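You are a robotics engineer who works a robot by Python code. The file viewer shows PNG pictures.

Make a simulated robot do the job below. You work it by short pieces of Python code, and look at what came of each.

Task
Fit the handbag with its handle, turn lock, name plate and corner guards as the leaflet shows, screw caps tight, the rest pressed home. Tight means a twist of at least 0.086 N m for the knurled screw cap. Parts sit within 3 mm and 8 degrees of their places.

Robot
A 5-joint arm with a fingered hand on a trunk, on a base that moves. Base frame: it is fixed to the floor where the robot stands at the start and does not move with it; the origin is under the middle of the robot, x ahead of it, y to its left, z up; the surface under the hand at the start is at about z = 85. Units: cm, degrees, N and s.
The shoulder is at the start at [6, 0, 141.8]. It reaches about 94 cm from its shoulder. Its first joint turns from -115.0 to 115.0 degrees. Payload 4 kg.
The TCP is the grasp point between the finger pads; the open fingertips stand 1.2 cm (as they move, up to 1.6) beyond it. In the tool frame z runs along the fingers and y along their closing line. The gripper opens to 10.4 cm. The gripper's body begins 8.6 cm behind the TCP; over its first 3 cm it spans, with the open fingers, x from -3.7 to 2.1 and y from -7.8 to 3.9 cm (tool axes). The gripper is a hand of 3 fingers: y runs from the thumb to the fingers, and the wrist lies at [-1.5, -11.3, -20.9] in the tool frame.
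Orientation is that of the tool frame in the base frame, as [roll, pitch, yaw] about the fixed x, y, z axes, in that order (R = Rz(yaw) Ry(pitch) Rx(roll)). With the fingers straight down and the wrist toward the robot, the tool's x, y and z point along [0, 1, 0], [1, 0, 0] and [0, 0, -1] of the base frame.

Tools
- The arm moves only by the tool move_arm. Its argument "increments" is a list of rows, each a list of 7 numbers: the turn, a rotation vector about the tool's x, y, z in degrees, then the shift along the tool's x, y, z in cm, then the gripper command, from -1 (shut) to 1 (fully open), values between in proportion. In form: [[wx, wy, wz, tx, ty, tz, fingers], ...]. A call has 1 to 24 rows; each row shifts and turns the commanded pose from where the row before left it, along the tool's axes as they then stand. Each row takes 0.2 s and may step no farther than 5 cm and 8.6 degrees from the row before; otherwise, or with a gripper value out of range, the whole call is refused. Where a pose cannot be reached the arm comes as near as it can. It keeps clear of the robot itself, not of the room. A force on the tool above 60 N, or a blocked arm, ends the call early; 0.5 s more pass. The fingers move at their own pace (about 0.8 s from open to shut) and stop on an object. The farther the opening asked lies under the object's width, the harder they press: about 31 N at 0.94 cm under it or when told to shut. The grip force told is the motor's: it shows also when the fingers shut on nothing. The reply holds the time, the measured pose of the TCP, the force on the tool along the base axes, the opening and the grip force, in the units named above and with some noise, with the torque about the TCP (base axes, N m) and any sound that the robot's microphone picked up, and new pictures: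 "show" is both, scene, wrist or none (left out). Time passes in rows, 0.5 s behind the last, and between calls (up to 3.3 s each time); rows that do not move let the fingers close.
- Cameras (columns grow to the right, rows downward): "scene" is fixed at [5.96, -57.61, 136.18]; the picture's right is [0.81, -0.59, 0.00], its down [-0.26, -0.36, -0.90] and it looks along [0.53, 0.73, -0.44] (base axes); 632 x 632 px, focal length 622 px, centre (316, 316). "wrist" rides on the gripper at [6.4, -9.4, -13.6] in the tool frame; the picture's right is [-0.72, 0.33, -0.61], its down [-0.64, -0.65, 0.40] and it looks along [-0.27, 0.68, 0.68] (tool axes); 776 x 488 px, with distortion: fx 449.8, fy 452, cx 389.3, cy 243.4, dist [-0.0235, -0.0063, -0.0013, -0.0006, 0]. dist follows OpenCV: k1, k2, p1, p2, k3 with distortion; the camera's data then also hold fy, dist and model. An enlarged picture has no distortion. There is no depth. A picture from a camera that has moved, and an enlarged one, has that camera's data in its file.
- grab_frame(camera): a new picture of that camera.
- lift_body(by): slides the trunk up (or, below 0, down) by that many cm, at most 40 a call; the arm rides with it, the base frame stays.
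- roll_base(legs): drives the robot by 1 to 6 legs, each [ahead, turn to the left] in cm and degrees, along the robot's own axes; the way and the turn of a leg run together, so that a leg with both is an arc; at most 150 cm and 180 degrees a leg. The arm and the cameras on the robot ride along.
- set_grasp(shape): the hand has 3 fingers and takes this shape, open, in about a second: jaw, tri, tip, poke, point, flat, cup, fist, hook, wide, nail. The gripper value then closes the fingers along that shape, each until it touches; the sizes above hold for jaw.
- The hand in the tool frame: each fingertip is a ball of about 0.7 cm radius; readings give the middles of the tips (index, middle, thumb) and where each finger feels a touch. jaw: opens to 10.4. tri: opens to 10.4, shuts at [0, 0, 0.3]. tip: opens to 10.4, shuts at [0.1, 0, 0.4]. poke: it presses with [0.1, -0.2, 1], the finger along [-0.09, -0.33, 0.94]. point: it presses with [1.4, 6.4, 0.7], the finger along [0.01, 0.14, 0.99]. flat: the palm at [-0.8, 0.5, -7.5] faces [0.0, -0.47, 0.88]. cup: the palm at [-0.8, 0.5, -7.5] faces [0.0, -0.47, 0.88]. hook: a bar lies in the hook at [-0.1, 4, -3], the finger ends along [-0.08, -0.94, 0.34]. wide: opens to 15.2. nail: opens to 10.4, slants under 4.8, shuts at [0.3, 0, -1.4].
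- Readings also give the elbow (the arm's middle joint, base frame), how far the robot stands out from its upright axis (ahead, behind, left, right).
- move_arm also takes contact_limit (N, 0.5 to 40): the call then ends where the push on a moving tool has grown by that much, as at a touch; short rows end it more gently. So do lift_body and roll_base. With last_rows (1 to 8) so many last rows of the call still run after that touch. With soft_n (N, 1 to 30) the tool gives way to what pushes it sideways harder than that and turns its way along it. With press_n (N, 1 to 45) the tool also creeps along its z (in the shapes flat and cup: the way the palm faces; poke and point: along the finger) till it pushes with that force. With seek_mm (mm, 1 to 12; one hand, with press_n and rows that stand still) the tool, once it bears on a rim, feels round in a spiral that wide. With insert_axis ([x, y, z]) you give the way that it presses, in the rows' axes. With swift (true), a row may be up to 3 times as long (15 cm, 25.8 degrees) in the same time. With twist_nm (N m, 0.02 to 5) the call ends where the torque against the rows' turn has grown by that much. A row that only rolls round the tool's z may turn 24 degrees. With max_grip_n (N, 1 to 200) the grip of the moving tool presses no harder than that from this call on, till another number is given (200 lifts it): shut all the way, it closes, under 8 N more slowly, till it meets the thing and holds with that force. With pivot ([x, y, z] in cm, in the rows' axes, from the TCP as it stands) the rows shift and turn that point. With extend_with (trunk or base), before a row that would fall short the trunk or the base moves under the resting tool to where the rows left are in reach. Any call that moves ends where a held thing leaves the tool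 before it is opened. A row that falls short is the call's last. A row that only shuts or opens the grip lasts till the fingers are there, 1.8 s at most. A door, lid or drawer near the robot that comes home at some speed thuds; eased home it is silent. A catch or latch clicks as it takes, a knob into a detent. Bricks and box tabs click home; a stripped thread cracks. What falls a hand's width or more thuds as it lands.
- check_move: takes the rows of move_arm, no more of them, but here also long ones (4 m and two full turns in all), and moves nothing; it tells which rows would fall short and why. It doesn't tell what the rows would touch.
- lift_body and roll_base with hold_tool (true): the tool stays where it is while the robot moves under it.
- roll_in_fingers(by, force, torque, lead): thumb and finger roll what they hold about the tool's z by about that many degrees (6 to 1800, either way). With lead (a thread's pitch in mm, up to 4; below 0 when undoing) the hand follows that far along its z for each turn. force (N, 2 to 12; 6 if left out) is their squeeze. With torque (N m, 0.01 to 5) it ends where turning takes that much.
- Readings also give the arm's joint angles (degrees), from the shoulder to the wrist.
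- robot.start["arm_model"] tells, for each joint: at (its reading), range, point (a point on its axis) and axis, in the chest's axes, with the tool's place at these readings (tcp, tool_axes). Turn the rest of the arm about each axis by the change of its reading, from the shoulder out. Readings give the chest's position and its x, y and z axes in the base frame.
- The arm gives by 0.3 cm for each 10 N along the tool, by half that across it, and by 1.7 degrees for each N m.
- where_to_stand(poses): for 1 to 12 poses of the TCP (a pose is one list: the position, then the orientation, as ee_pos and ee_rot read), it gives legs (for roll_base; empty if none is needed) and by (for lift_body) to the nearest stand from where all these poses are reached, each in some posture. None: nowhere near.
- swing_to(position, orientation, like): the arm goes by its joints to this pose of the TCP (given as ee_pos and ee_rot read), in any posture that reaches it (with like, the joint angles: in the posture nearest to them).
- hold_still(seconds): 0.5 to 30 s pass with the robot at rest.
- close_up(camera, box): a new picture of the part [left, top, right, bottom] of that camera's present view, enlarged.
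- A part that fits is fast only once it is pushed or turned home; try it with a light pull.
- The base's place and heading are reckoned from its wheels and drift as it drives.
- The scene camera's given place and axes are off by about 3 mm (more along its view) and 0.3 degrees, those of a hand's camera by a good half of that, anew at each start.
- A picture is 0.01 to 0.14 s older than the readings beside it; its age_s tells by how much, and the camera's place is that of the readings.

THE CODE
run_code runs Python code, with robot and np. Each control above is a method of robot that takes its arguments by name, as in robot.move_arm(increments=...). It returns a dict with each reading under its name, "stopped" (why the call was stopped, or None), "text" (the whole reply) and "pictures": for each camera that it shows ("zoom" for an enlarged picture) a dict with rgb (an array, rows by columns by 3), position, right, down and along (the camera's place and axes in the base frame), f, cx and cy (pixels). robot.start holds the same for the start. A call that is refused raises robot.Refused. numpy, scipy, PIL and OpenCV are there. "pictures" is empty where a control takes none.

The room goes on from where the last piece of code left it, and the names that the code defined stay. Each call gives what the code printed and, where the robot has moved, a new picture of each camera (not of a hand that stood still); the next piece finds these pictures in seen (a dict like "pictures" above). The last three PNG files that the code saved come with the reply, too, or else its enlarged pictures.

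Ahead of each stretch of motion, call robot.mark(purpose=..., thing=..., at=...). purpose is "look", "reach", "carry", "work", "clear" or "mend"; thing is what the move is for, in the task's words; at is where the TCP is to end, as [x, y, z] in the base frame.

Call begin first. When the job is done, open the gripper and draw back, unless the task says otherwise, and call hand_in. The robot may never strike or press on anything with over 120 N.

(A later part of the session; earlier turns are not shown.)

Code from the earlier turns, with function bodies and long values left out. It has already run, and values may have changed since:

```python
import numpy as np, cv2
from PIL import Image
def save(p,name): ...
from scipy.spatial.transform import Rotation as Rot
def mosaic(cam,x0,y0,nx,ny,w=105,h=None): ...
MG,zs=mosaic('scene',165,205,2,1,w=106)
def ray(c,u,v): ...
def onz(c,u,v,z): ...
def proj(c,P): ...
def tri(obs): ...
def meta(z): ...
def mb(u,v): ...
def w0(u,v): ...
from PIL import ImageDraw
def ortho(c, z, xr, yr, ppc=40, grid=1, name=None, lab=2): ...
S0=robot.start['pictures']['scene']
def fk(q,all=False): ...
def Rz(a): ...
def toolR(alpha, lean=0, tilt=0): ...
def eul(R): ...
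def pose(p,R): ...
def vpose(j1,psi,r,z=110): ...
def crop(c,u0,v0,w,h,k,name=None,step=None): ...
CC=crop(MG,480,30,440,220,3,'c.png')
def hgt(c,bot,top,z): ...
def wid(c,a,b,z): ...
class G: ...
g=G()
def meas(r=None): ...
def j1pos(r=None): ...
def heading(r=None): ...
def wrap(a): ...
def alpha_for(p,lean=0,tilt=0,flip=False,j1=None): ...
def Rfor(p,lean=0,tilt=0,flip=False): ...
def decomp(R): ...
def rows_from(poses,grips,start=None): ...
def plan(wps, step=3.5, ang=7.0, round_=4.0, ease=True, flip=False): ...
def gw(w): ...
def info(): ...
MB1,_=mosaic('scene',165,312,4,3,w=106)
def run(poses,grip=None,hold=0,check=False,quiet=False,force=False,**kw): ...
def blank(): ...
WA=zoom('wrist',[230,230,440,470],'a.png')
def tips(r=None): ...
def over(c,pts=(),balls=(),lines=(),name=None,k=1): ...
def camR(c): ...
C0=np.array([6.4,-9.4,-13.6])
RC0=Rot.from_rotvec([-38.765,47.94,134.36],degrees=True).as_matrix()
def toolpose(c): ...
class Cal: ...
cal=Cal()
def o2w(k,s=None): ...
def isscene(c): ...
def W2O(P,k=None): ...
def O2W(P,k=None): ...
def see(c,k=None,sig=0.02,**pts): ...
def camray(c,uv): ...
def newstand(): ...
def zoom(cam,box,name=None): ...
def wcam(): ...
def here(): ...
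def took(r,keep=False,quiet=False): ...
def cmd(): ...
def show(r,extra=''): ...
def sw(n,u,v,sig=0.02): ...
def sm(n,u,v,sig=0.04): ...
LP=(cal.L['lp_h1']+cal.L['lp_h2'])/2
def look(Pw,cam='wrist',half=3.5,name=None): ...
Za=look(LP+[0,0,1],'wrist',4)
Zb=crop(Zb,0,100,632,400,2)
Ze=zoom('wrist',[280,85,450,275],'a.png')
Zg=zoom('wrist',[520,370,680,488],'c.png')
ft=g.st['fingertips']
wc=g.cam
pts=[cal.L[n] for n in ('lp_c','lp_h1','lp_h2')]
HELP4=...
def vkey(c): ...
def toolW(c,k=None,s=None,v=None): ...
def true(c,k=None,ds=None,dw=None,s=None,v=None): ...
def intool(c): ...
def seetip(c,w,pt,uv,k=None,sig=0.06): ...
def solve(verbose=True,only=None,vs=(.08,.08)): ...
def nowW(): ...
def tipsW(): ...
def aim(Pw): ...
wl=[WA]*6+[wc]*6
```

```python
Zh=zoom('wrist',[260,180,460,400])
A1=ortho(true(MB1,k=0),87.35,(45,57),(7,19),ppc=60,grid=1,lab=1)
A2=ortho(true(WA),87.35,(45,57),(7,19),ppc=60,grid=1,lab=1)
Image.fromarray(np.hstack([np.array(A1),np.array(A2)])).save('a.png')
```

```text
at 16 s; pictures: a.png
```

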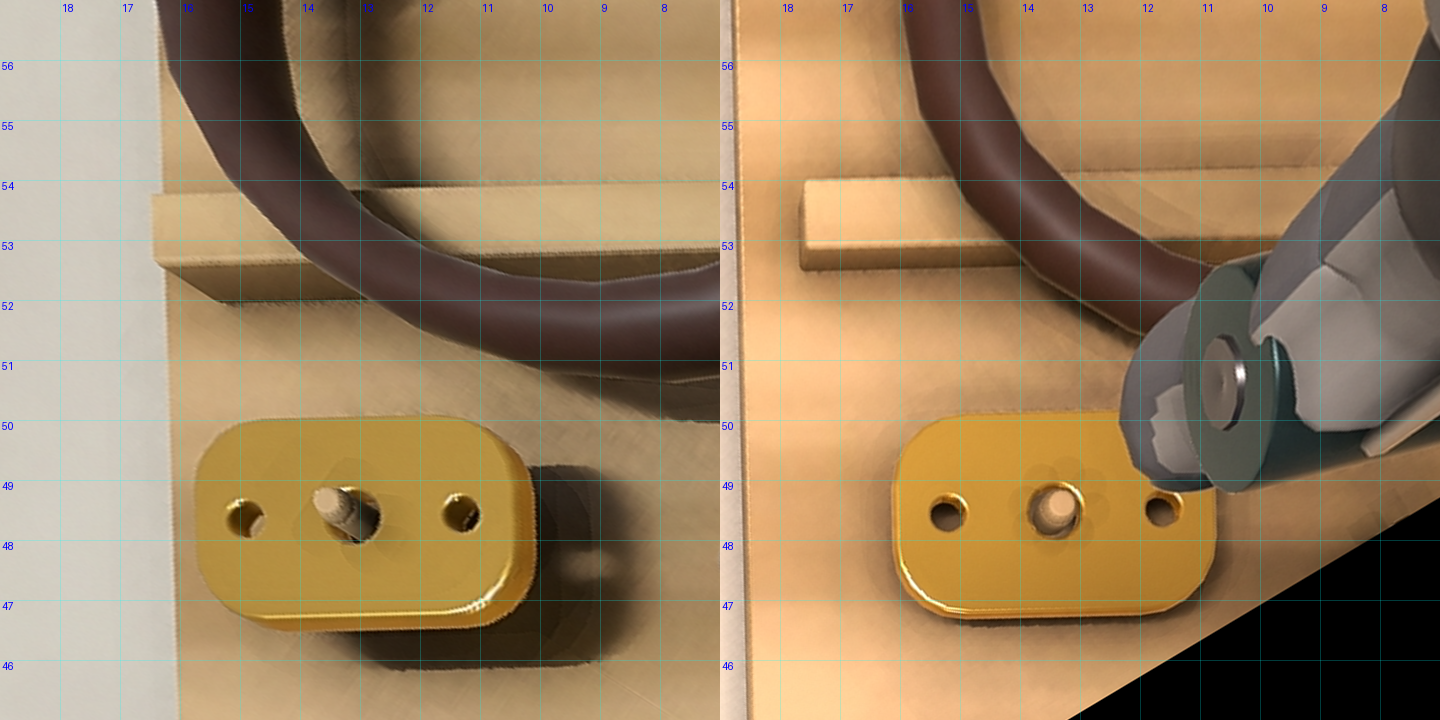

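```python
def goW(wps,**kw):
    pk={k:kw.pop(k) for k in ('step','ang','round_','ease','flip') if k in kw}
    pk.setdefault('flip',getattr(g,'flip',False))
    _,le,ti=decomp(cmd()[1])
    W=[(aim(w[0]),w[1],w[2]) if isinstance(w,tuple) and hasattr(w[0],'__len__') else (aim(w),getattr(g,'lean',0),getattr(g,'tilt',0)) for w in wps]
    return run(plan(W,**pk),**kw)
g.lean=0; g.tilt=0; g.flip=False
g.cmd=None
r=goW([[48.56,14.05,89.0],[48.56,14.05,87.43]],step=0.6,round_=0.6,grip=gw(4.05),contact_limit=5)
def both(Pw,hw=3.5,hs=6,pts=(),lines=(),tp=True):
    a=look(Pw,'wrist',hw); b=look(Pw,'scene',hs); b=crop(b,0,72,632,488,1)
    bl=[(t,.7) for t in tipsW()] if tp else []
    A=over(true(a),pts=pts,balls=bl,lines=lines); B=over(true(b),pts=pts,balls=bl,lines=lines); A.save('a.png'); B.save('b.png'); return a,b
Za,Zb=both(LP,pts=[cal.L[n] for n in ('lp_c','lp_h1','lp_h2')]); print(g.st['fingertips'])
```

```text
t 18.1 odo [49.12 11.87 87.82] W [48.6  14.28 87.82] azW 1.9 lean 0.0 tilt -0.3 F [-0.5, 1.0, 1.9] M [-0.04, -0.06, -0.01] w 4.05 gf 0.1 STOP: stopped in row 7: the force on the tool changed by as much as was asked; the commanded pose now lies on the row's line, as far along as the tool got 
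    touch: [-, [-1.39, 4.23, -0.03], -]
    stopped in row 7: the force on the tool changed by as much as was asked; the commanded pose now lies on the row's line, as far along as the tool got
[[0.67, 2.76, 0.37], [-1.13, 2.6, 0.39], [0.0, -2.8, 0.29]]
at 18 s; pictures: scene, wrist, a.png, b.png
```

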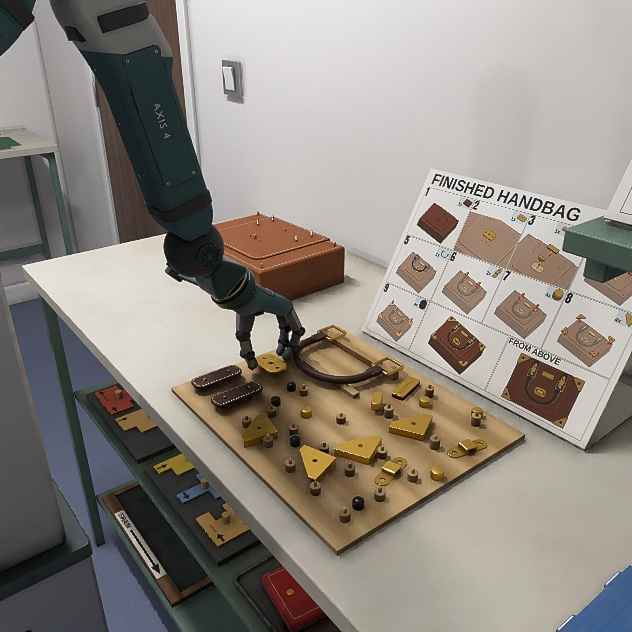

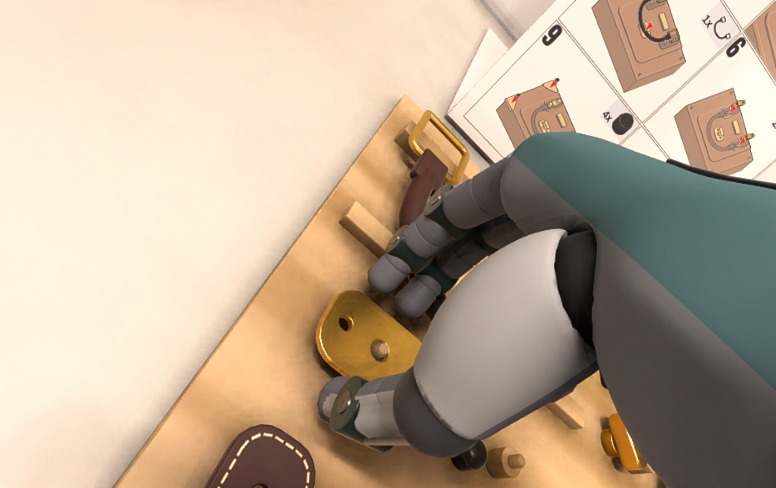

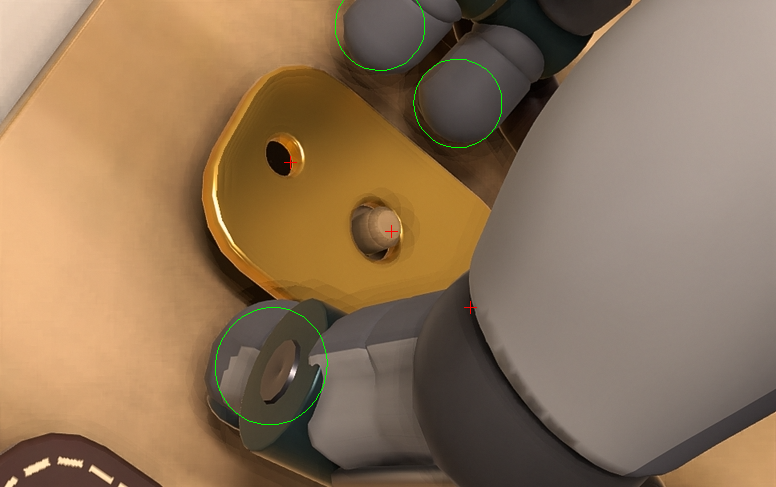

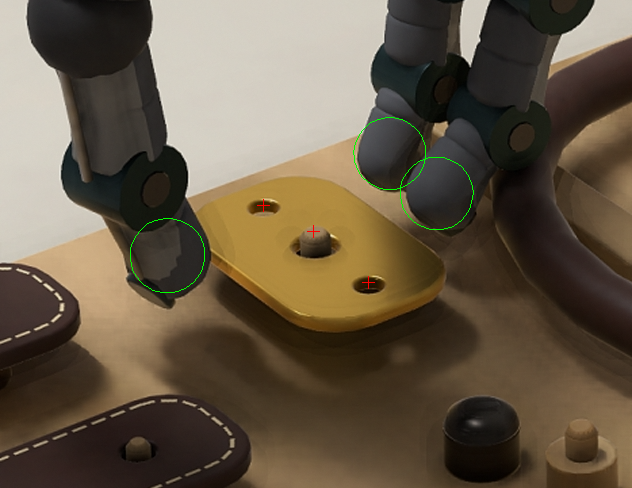

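```python
p,_=here(); 
def rel(*ds,**kw):
    p,R=cmd(); _,le,ti=decomp(R); A,_t=o2w(cal.k); poses=[]
    for d in ds:
        p=p+A.T@np.array(d,float); poses.append((p,Rfor(p,getattr(g,'lean',le),getattr(g,'tilt',ti),g.flip)))
    return run(poses,**kw)
r=rel([-0.22,0,-0.05],[0,0,-0.27],contact_limit=6)
r=rel([0.05,0,0],[0.08,0,0],[0,0,0],[0,0,0],grip=-1,max_grip_n=12)
Za,Zb=both(LP,pts=[cal.L[n] for n in ('lp_c','lp_h1','lp_h2')]); print(g.st['fingertips'])
```

```text
t 19.0 odo [48.8  11.75 87.39] W [48.29 14.14 87.39] azW 2.0 lean -0.0 tilt 0.6 F [-0.5, 1.1, 0.3] M [-0.02, 0.0, 0.01] w 4.12 gf 0.2  
    touch: [-, [-1.58, 4.6, -0.19], -]
t 20.8 odo [49.01 11.95 87.69] W [48.49 14.36 87.69] azW 1.9 lean 0.0 tilt 0.5 F [3.5, 0.6, 4.6] M [-0.04, 0.02, 0.04] w 2.68 gf 11.6  
    mean force: [2.81, 1.21, 4.54]
    touch: [[0.52, 1.59, 0.4], [-1.15, 1.58, 0.45], [-0.29, -1.73, 1.02]]
[[0.45, 1.83, 0.27], [-1.12, 2.15, 0.37], [-0.06, -1.67, 0.23]]
at 21 s; pictures: scene, wrist, a.png, b.png
```

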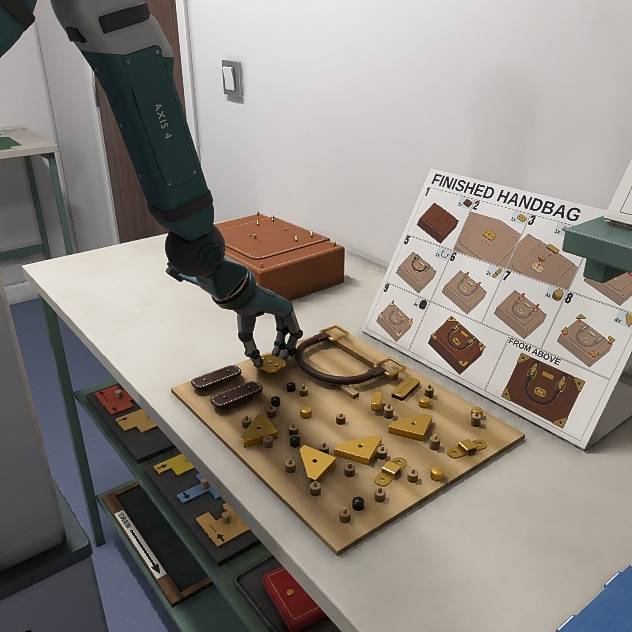

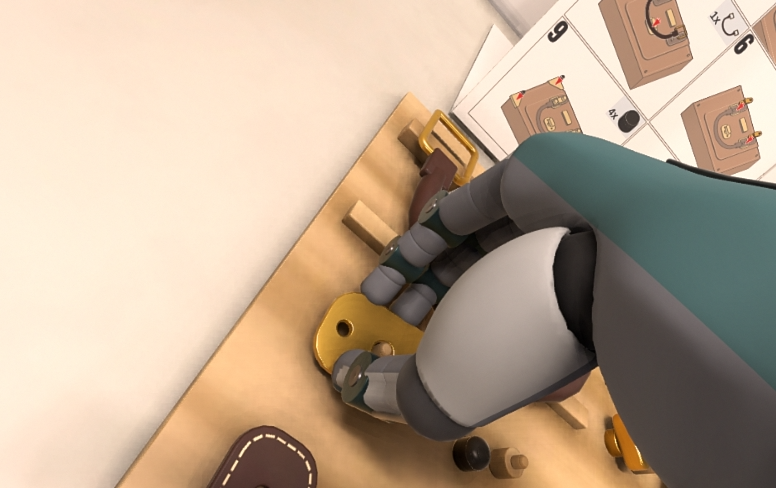

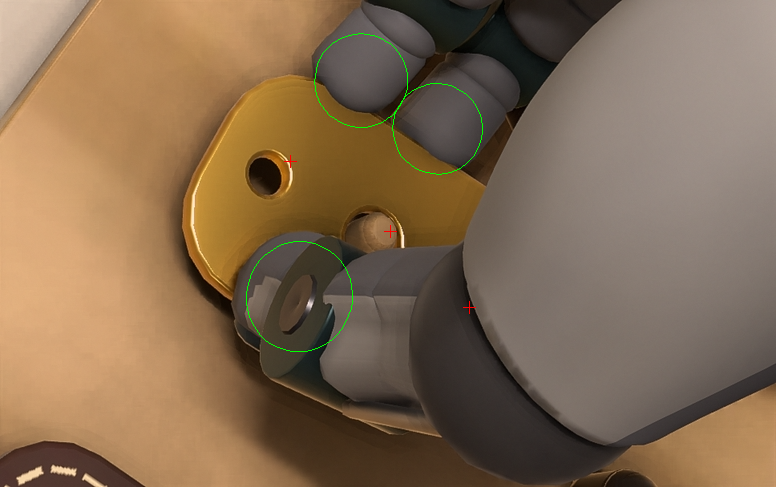

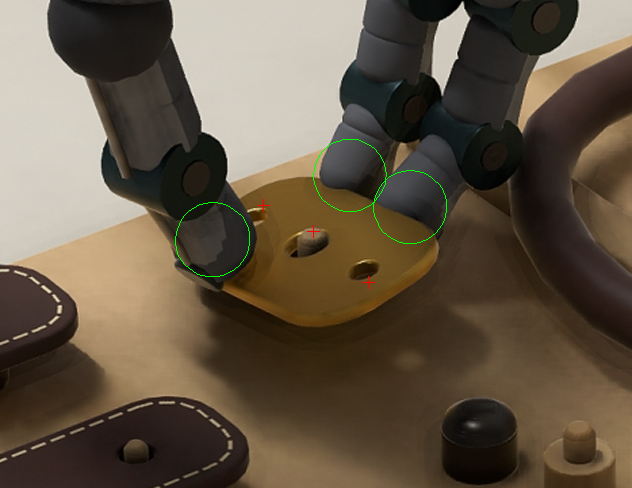

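```python
robot.mark(purpose='mend',thing='lock plate of the turn lock',at=[48.6,14.0,87.2])
r=rel([0,0,0],[0,0,0],grip=gw(4.1))
Za=look(LP,'wrist',3.5); Zb=look(LP+[0,0,.5],'scene',4.5)
pts=[cal.L[n] for n in ('lp_c','lp_h1','lp_h2')]
over(true(Za),pts=pts,balls=[(t,.7) for t in tipsW()],name='a.png'); Zb=crop(Zb,0,130,632,360,2); over(true(Zb),pts=pts,balls=[(t,.7) for t in tipsW()],name='b.png'); print(g.st['fingertips'],tipsW())
```

```text
t 23.0 odo [48.9  11.84 87.46] W [48.39 14.24 87.46] azW 1.9 lean -0.0 tilt 0.6 F [-0.8, 0.3, 0.3] M [0.04, 0.03, 0.0] w 4.01 gf 0.1  
[[0.63, 2.74, 0.35], [-1.17, 2.78, 0.43], [-0.02, -2.91, 0.28]] [[51.102 14.958 87.08 ]
 [51.199 13.16  87.001]
 [45.477 14.125 87.213]]
at 23 s; pictures: scene, wrist, a.png, b.png
```

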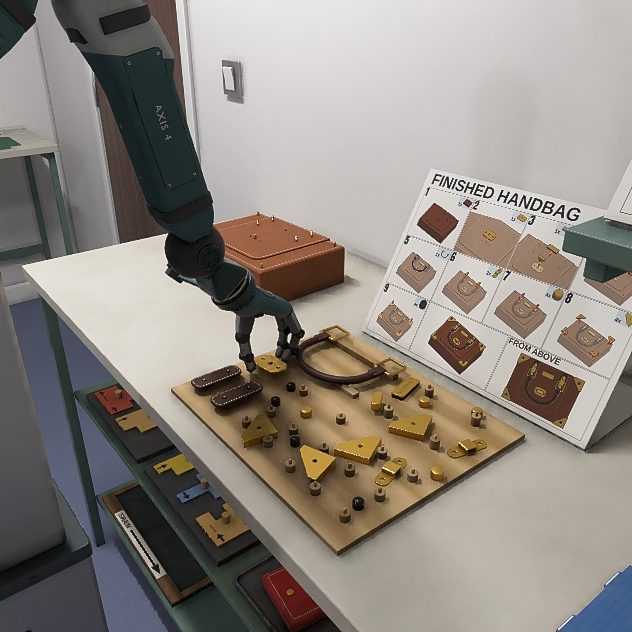

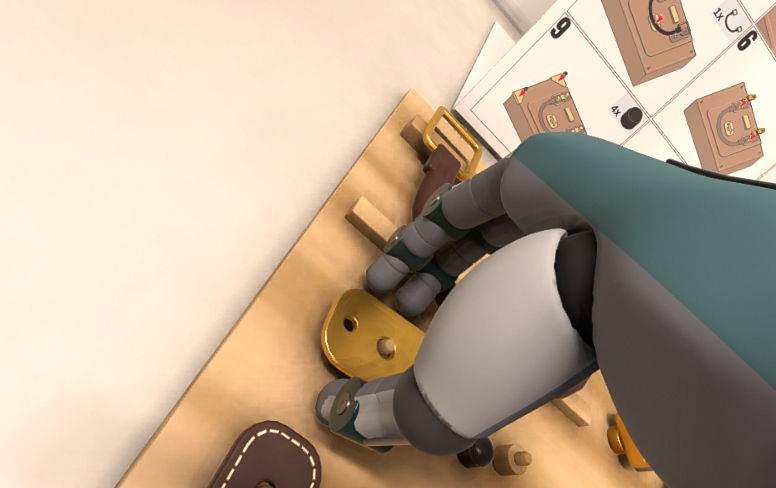

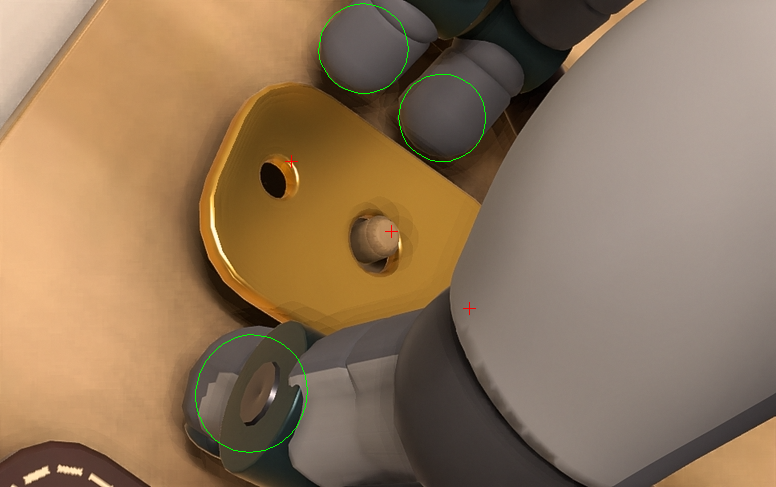

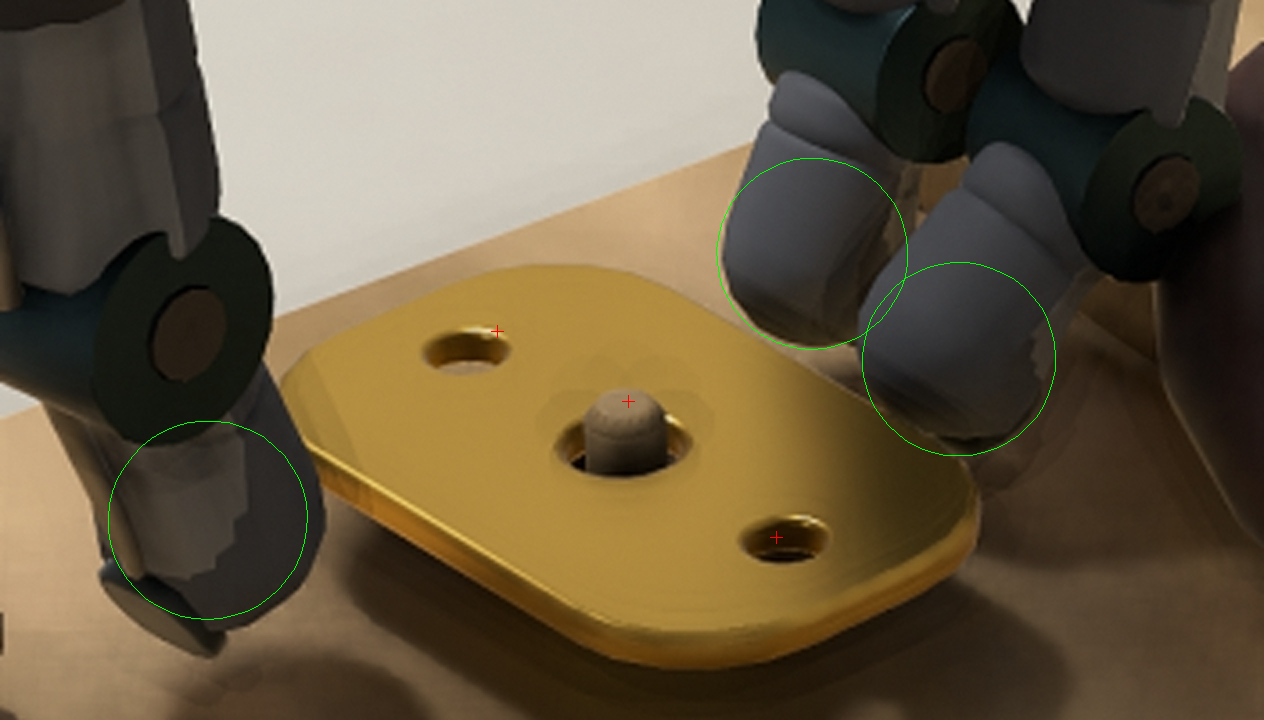

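```python
Ze=zoom('wrist',[325,75,485,255]); Zf=zoom('wrist',[440,395,560,488])
over(true(Ze),pts=[cal.L[n] for n in ('board_fl','rail_b2','rail_t3','leaf')],name='a.png')
over(true(Zf),pts=[cal.L[n] for n in ('p1','rail_b')],name='b.png')
```

```text
at 23 s; pictures: a.png, b.png
```

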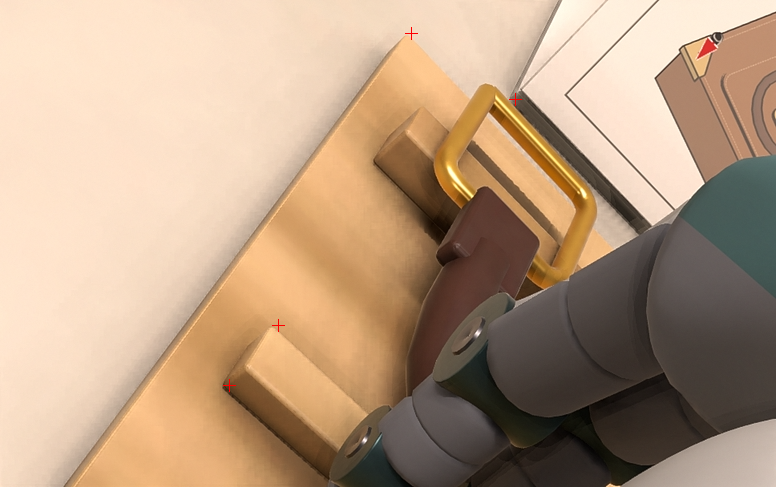

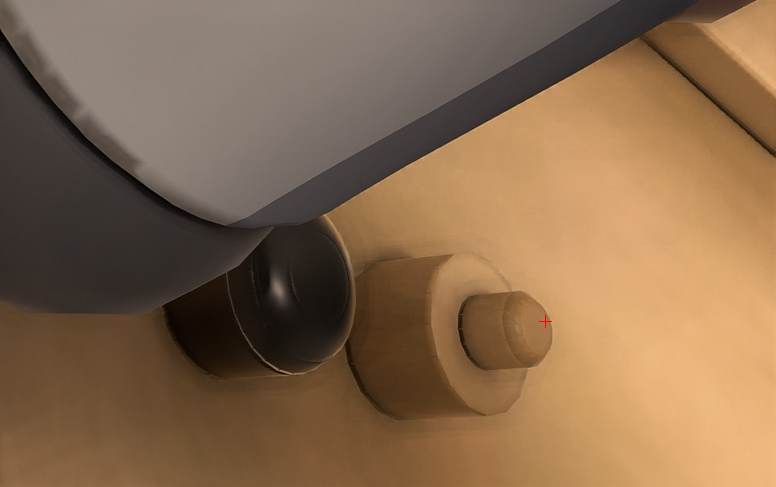

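```python
g.cmd=None; g.tilt=-1.0
r=rel([0.05,-0.08,-0.18],[0,0,0],contact_limit=6)
r=rel([0,0,0],[0,0,0],[0,0,0],grip=-1,max_grip_n=5)
Za=look(LP,'wrist',3.5); Zb=look(LP+[0,0,.5],'scene',4.5)
over(true(Za),pts=pts,balls=[(t,.7) for t in tipsW()],name='a.png'); Zb=crop(Zb,0,130,632,360,2); over(true(Zb),pts=pts,balls=[(t,.7) for t in tipsW()],name='b.png'); print(g.st['fingertips'],tipsW())
```

```text
t 23.6 odo [48.97 11.87 87.47] W [48.46 14.28 87.47] azW 2.0 lean -0.1 tilt -1.0 F [-0.5, 0.8, 0.6] M [-0.04, 0.0, 0.0] w 3.98 gf 0.1  
    touch: [-, [-1.45, 4.56, -0.2], -]
t 24.8 odo [48.95 11.87 87.44] W [48.44 14.28 87.44] azW 2.0 lean -0.1 tilt -0.9 F [0.6, 0.3, -0.2] M [-0.03, 0.01, 0.0] w 3.15 gf 4.8  
    mean force: [0.09, 0.07, -0.1]
    touch: [[0.62, 1.65, 0.38], [-1.13, 1.68, 0.43], [0.03, -1.8, 0.34]]
[[0.57, 2.18, 0.45], [-1.13, 2.31, 0.37], [0.03, -2.44, 0.28]] [[50.601 14.919 87.019]
 [50.788 13.225 87.105]
 [46.    14.222 87.116]]
at 25 s; pictures: scene, wrist, a.png, b.png
```

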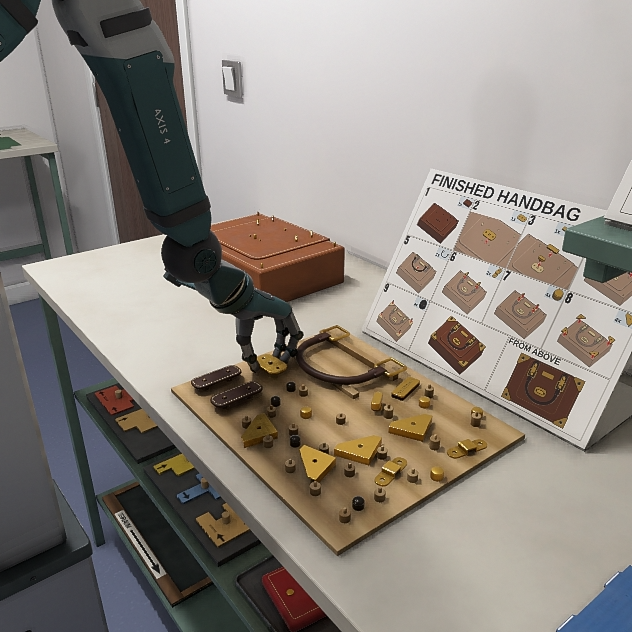

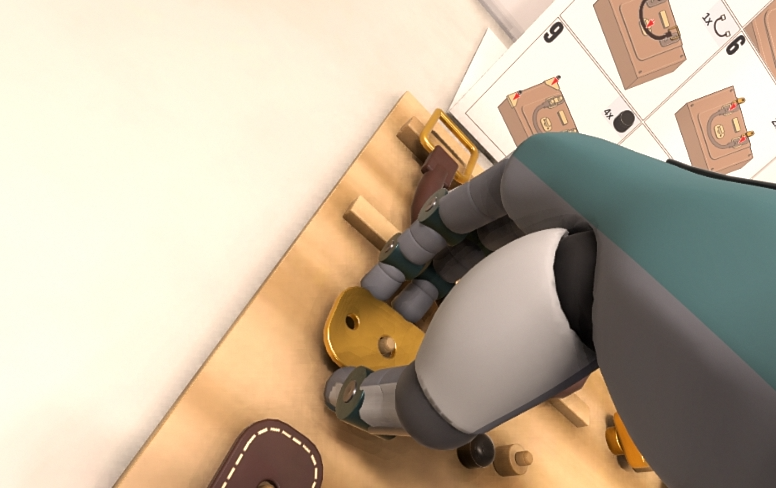

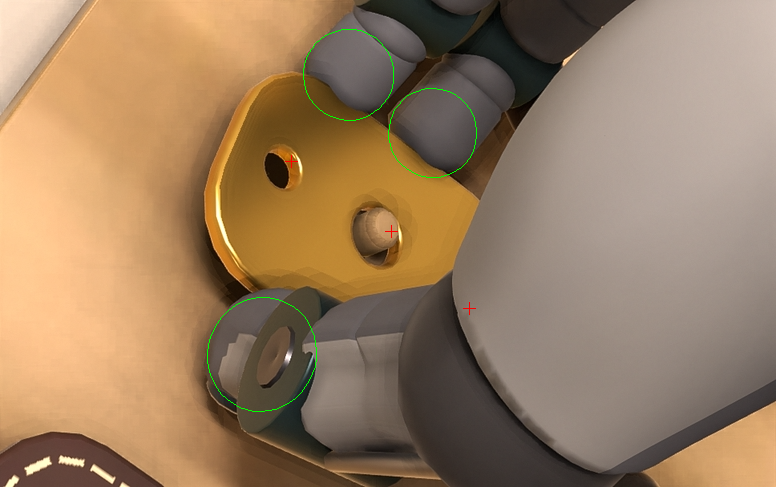

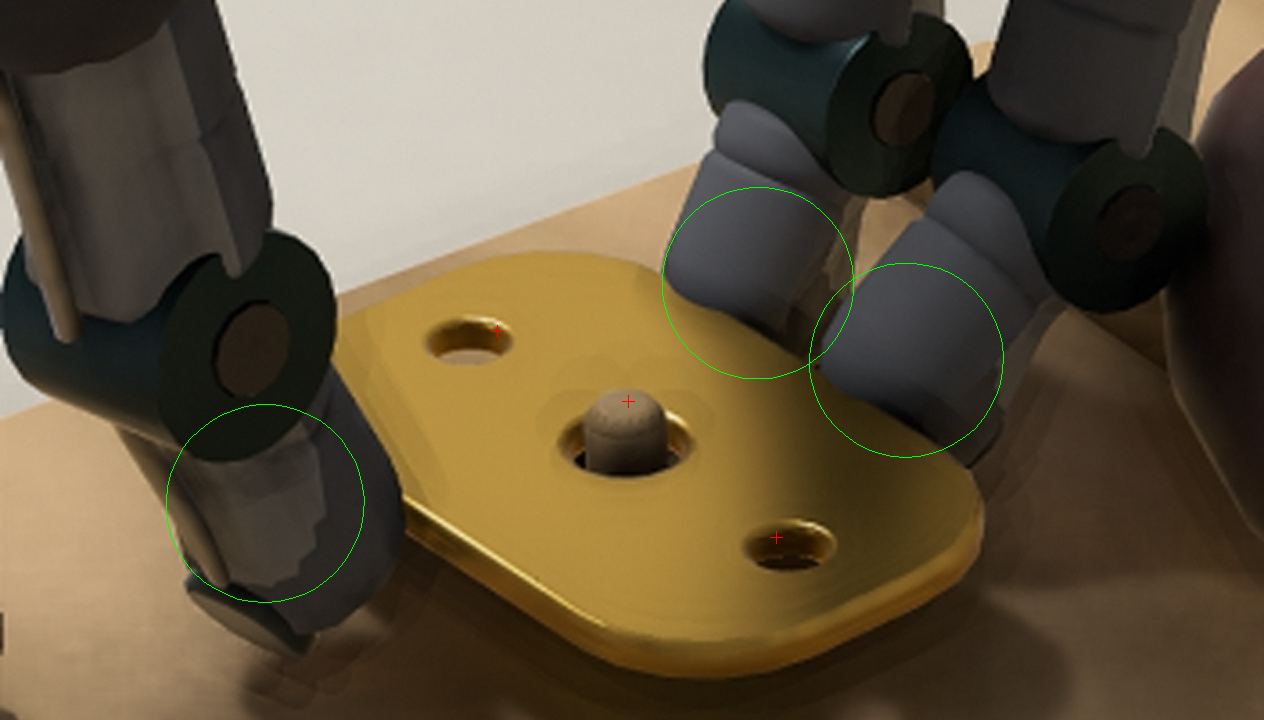

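```python
robot.mark(purpose='carry',thing='lock plate of the turn lock',at=[68.0,50.2,94.4])
g.tilt=-1.0
r=rel([0,0,.3],[0,0,.6],[0,0,1.2],[0,0,2],[0,0,3],[0,0,2.5],[0,0,1.4],[0,0,.5],max_grip_n=7)
p,R=nowW(); Pc=p+R@[-0.9,0,0.3]
Za=look(Pc,'wrist',3.0,'a.png'); Zb=look(Pc,'scene',4.5); Zb=crop(Zb,0,130,632,360,2,'b.png'); print(g.st['fingertips'])
```

```text
t 26.7 odo [49.   11.85 98.76] W [48.48 14.26 98.76] azW 2.0 lean -0.1 tilt -1.1 F [0.1, 0.6, -0.4] M [-0.03, -0.01, 0.02] w 3.04 gf 7.0  
    touch: [[0.62, 1.6, 0.48], [-1.16, 1.72, 0.32], [-0.04, -1.78, 0.27]]
[[0.57, 2.18, 0.45], [-1.11, 2.34, 0.32], [0.01, -2.3, 0.33]]
at 27 s; pictures: scene, wrist, a.png, b.png
```

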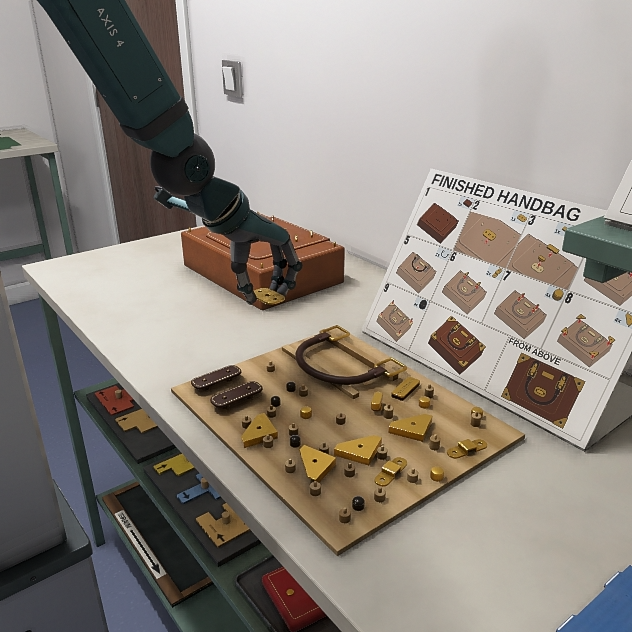

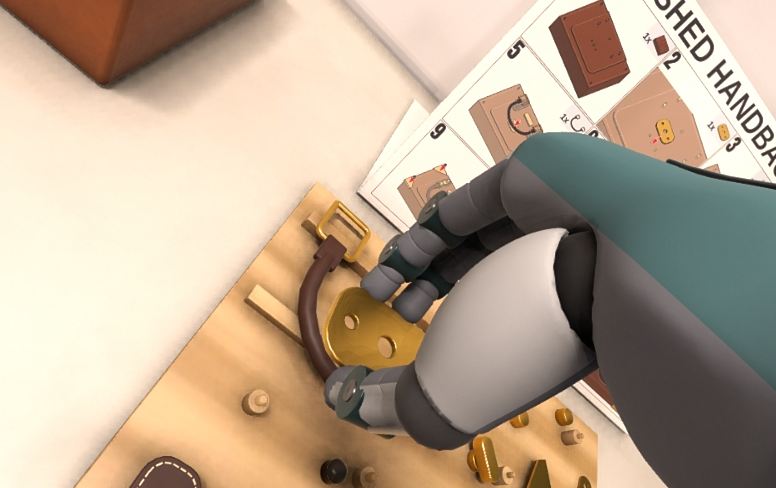

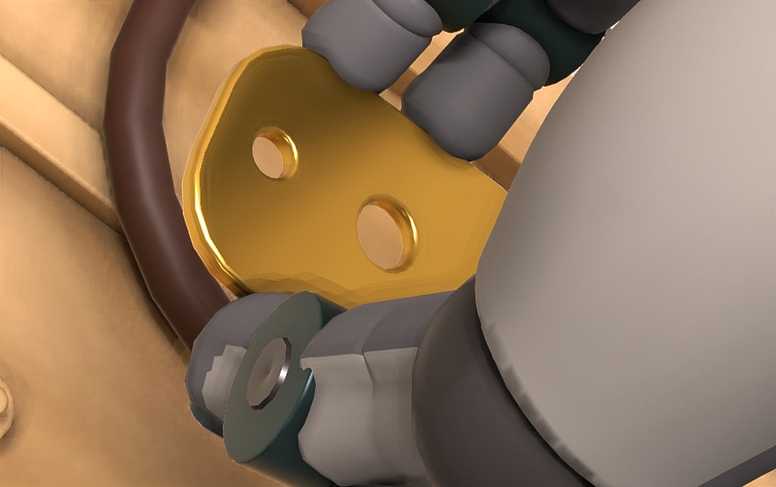

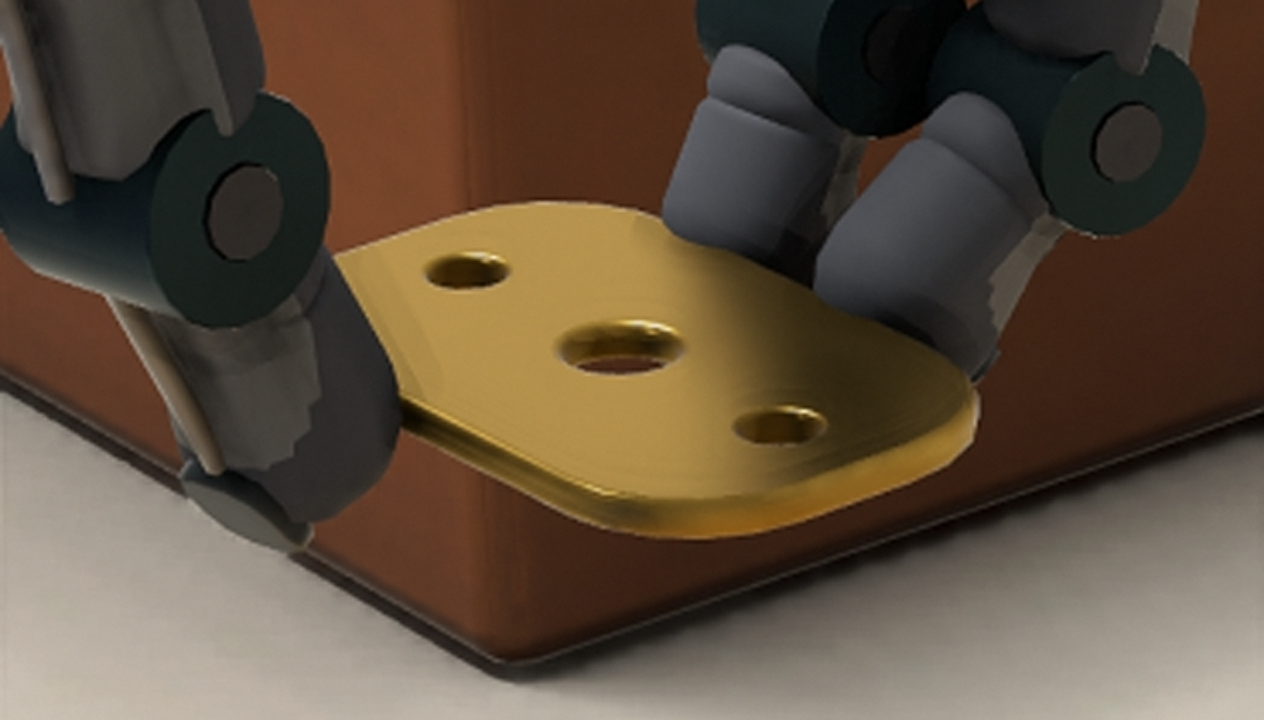

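```python
def inhand(a,b,**pts):
    p,R=nowW(); out={}
    for n,(ua,ub) in pts.items():
        P,e=tri([(true(a),*ua),(true(b),*ub)]); out[n]=R.T@(P-p); print(n,'W',P,'tool',out[n],'miss',e)
    return out
H=inhand(Za,Zb,h1=((275,153),(468,270)),c=((387,234),(621,345)))
d=H['h1']-H['c']; print('yaw in hand',np.degrees(np.arctan2(-d[1],d[0])),'roll',np.degrees(np.arctan2(d[2],d[0])),np.linalg.norm(d))
# bag pins from the scene: bases and tops
see(CC,k=0,sig=.03,snr_b=(910,557),snr_t=(908,443),sfr_b=(1181,482),sfr_t=(1181,370),snl_b=(226,269),snl_t=(224,162),sfl_b=(490,203),sfl_t=(489,97),post_b=(171,508),post_t=(170,437),pl_b=(83,470),pl_t=(83,439),pr_b=(261,550),pr_t=(261,520),np_b=(711,367),np_t=(711,329))
CF=crop(MG,120,120,60,60,6);CG=crop(MG,550,335,60,60,6);CH=crop(MG,980,205,60,60,6);CI=crop(MG,525,25,60,60,6)
Image.fromarray(np.hstack([c['rgb'] for c in (CF,CG,CH,CI)])).save('a.png')
cC=true(CC,k=0)
for n,uv in dict(snr=(910,557),sfr=(1181,482),snl=(226,269),sfl=(490,203),post=(171,508),pl=(83,470),pr=(261,550),np=(711,367)).items(): print(n,onz(cC,*uv,93.3))
```

```text
h1 W [48.33  15.283 98.616] tool [ 1.031 -0.117  0.138] miss [0.002, 0.002]
c W [48.499 13.488 98.627] tool [-0.769 -0.012  0.133] miss [0.013, 0.013]
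yaw in hand 3.3520669899852193 roll 0.18934032770942225 1.802772888126992
snr [73.482 42.639 93.3  ]
sfr [77.496 42.903 93.3  ]
snl [72.636 56.313 93.3  ]
sfl [76.67  56.606 93.3  ]
post [67.526 49.119 93.3  ]
pl [67.386 50.88  93.3  ]
pr [67.611 47.26  93.3  ]
np [75.378 49.639 93.3  ]
at 27 s; pictures: a.png
```

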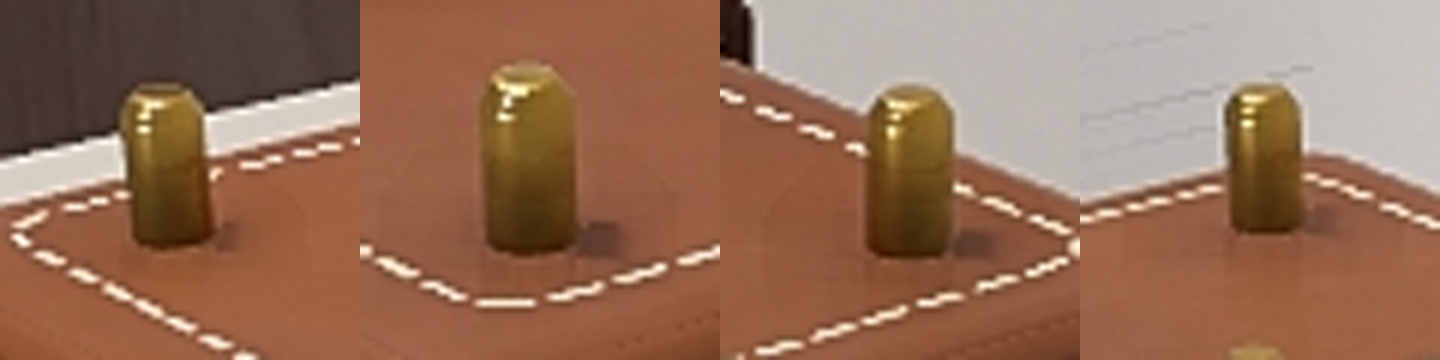

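```python
see(CF,k=0,sig=.03,cnl_b=(173,232),cnl_t=(163,91));see(CG,k=0,sig=.03,cnr_b=(172,238),cnr_t=(167,72));see(CH,k=0,sig=.03,cfr_b=(189,242),cfr_t=(188,93));see(CI,k=0,sig=.03,cfl_b=(187,222),cfl_t=(182,89))
PINS=dict(snr=(93.3,1.38),sfr=(93.3,1.38),snl=(93.3,1.38),sfl=(93.3,1.38),post=(93.3,.87),pl=(93.3,.39),pr=(93.3,.39),np=(93.3,.49),cnl=(93,.88),cnr=(93,.88),cfr=(93,.88),cfl=(93,.88))
for n,(z,h) in PINS.items():
    o=[o for o in cal.obs if o[1]==n+'_b'][0]; B=onz(true(o[0]),*o[2],z)
    cal.prior[n+'_b']=(B,np.array([5,5,2.])); cal.prior[n+'_t']=(B+[0,0,h],np.array([5,5,2.])); cal.dist.append((n+'_b',n+'_t',0))
cal.level+=[[n+'_b' for n in ('snr','sfr','snl','sfl','post','pl','pr','np')],[n+'_t' for n in ('snr','sfr','snl','sfl')],[n+'_b' for n in ('cnl','cnr','cfr','cfl')],[n+'_t' for n in ('cnl','cnr','cfr','cfl')],['pl_t','pr_t']]
solve()
def drive(legs,**kw):
    r=robot.roll_base(legs=[[float(a),float(b)] for a,b in legs],**kw); g.st=r; newstand(); took(r); print('   J1 W',O2W(j1pos()),'heading W %.2f'%(heading()+cal.stand[cal.k][2]),'odo',r['robot x, y, heading']); return r
print(O2W(j1pos()))
drive([[37.2,0]])
r=goW([[64.5,50.0,100.0]],step=3)
Za=zoom('wrist',[150,60,560,420],'a.png')
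```

```text
rms cm 0.046 worst [(('tip', 1, 'S'), [0.19, -0.08]), (('tip', 1, 'W'), [-0.11, 0.09]), (('lp_c', 1, 'W'), [0.04, -0.01])]
scene [-0.315 -0.046  0.161 -0.014  0.142 -0.031] 
wrist [-0.055  0.12   0.156  0.21   0.207 -0.042] +- [0.053 0.058 0.08  0.121 0.102 0.142]
stand 1 [-0.164  0.332  2.444] view None
[ -0.221  11.018 119.86 ]
t 29.1 odo [49.72 49.4  98.79] W [47.6  51.8  98.79] azW 2.3 lean -0.0 tilt -1.0 F [-0.7, 0.0, -1.0] M [0.03, 0.0, 0.02] w 3.04 gf 6.9  
    touch: [[0.58, 1.67, 0.35], [-1.07, 1.69, 0.27], [0.16, -1.75, 0.23]]
   J1 W [ -1.189  48.321 119.947] heading W 92.01 odo [0.86, 42.24, 89.5]
t 31.1 odo [ 66.46  46.9  100.01] W [ 64.44  50.02 100.01] azW 0.3 lean -0.3 tilt -1.1 F [-0.1, 0.5, 0.1] M [0.0, 0.01, -0.03] w 2.87 gf 7.3  
    touch: [[0.58, 1.62, 0.44], [-1.16, 1.78, 0.24], [0.06, -1.8, 0.31]]
at 31 s; pictures: scene, wrist, a.png
```

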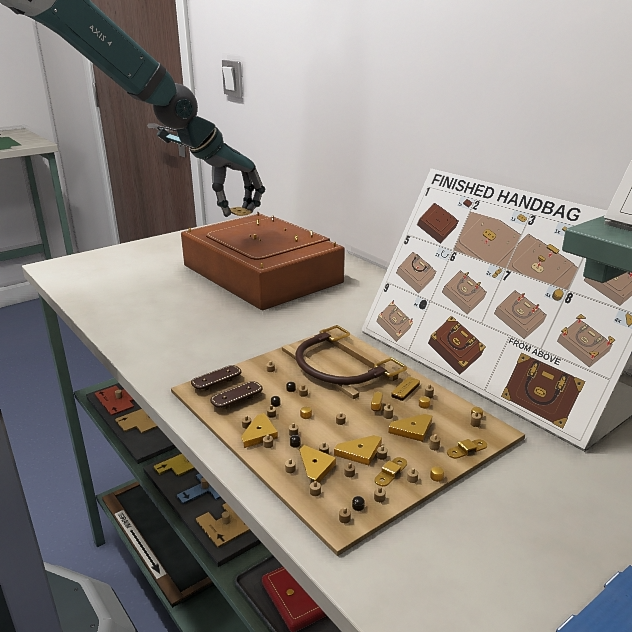

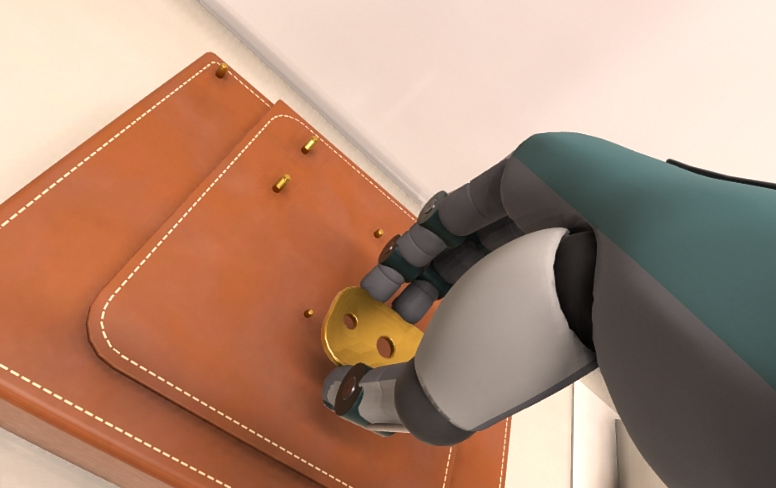

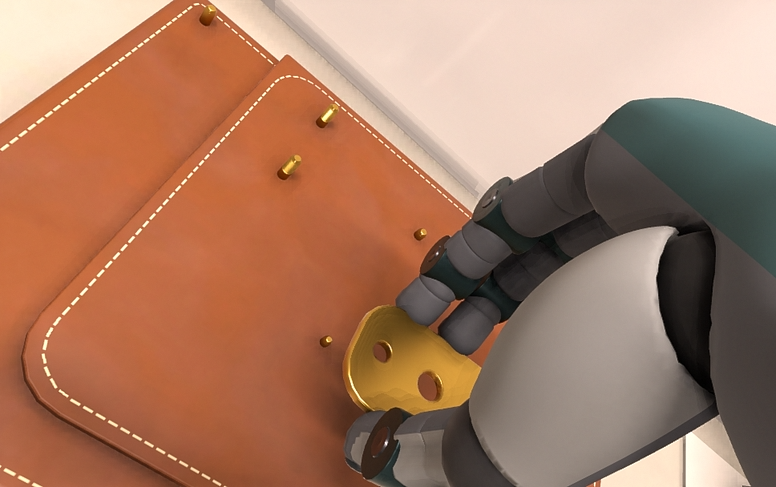

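```python
HELP5=r'''
def tile(cam,u,v,n=240,k=6):
    H,Wd=(488,776) if cam=='wrist' else (632,632); hw,h=Wd/k/2,H/k/2
    uu=np.clip(u,hw,Wd-hw); vv=np.clip(v,h,H-h); z=zoom(cam,[uu-hw,vv-h,uu+hw,vv+h])
    base=g.cam if cam=='wrist' else S0; o,d=ray(base,u,v); a,b=proj(z,o+d*30)
    hh,ww=z['rgb'].shape[:2]
    return crop(z,int(np.clip(a-n/2,0,ww-n)),int(np.clip(b-n/2,0,hh-n)),n,n,1)
def tiles(items,cam='wrist',n=240,k=6,name='a.png',cols=6,mark=True,up=1):
    # items: landmark names, world points or pixel pairs; returns cameras whose pixels are those of the montage
    base=true(g.cam) if cam=='wrist' else true(S0); out=[]; N=n*up
    cols=min(cols,len(items)); rows=-(-len(items)//cols); I=Image.new('RGB',(cols*N,rows*N))
    for i,it in enumerate(items):
        if isinstance(it,str): pts=[cal.L[q] for q in (it,it+'_b',it+'_t') if q in cal.L]; uv=proj(base,np.mean(pts,0))
        elif len(it)==3: pts=[np.array(it,float)]; uv=proj(base,it)
        else: pts=[]; uv=it
        z=tile(cam,*uv,n=n,k=k)
        if up>1: z=crop(z,0,0,n,n,up)
        T=over(true(z),pts=pts if mark else [])
        if isinstance(it,str): ImageDraw.Draw(T).text((3,3),it,fill=(0,255,255))
        x,y=(i%cols)*N,(i//cols)*N; I.paste(T,(x,y)); z=dict(z); z['cx']+=x; z['cy']+=y; out.append(z)
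    I.save(name); return out
'''
exec(HELP5); open('help5.py','w').write(HELP5)
T1=tiles([(222,71),(310,144),(282,183),(378,233),(308,313),(350,320),(386,347)],cols=4,n=200,up=2)
p,R=nowW(); Zb=look(p+R@[-.8,0,.2],'scene',5); Zb=crop(Zb,60,190,520,260,2,'b.png')
```

```text
at 31 s; pictures: a.png, b.png
```

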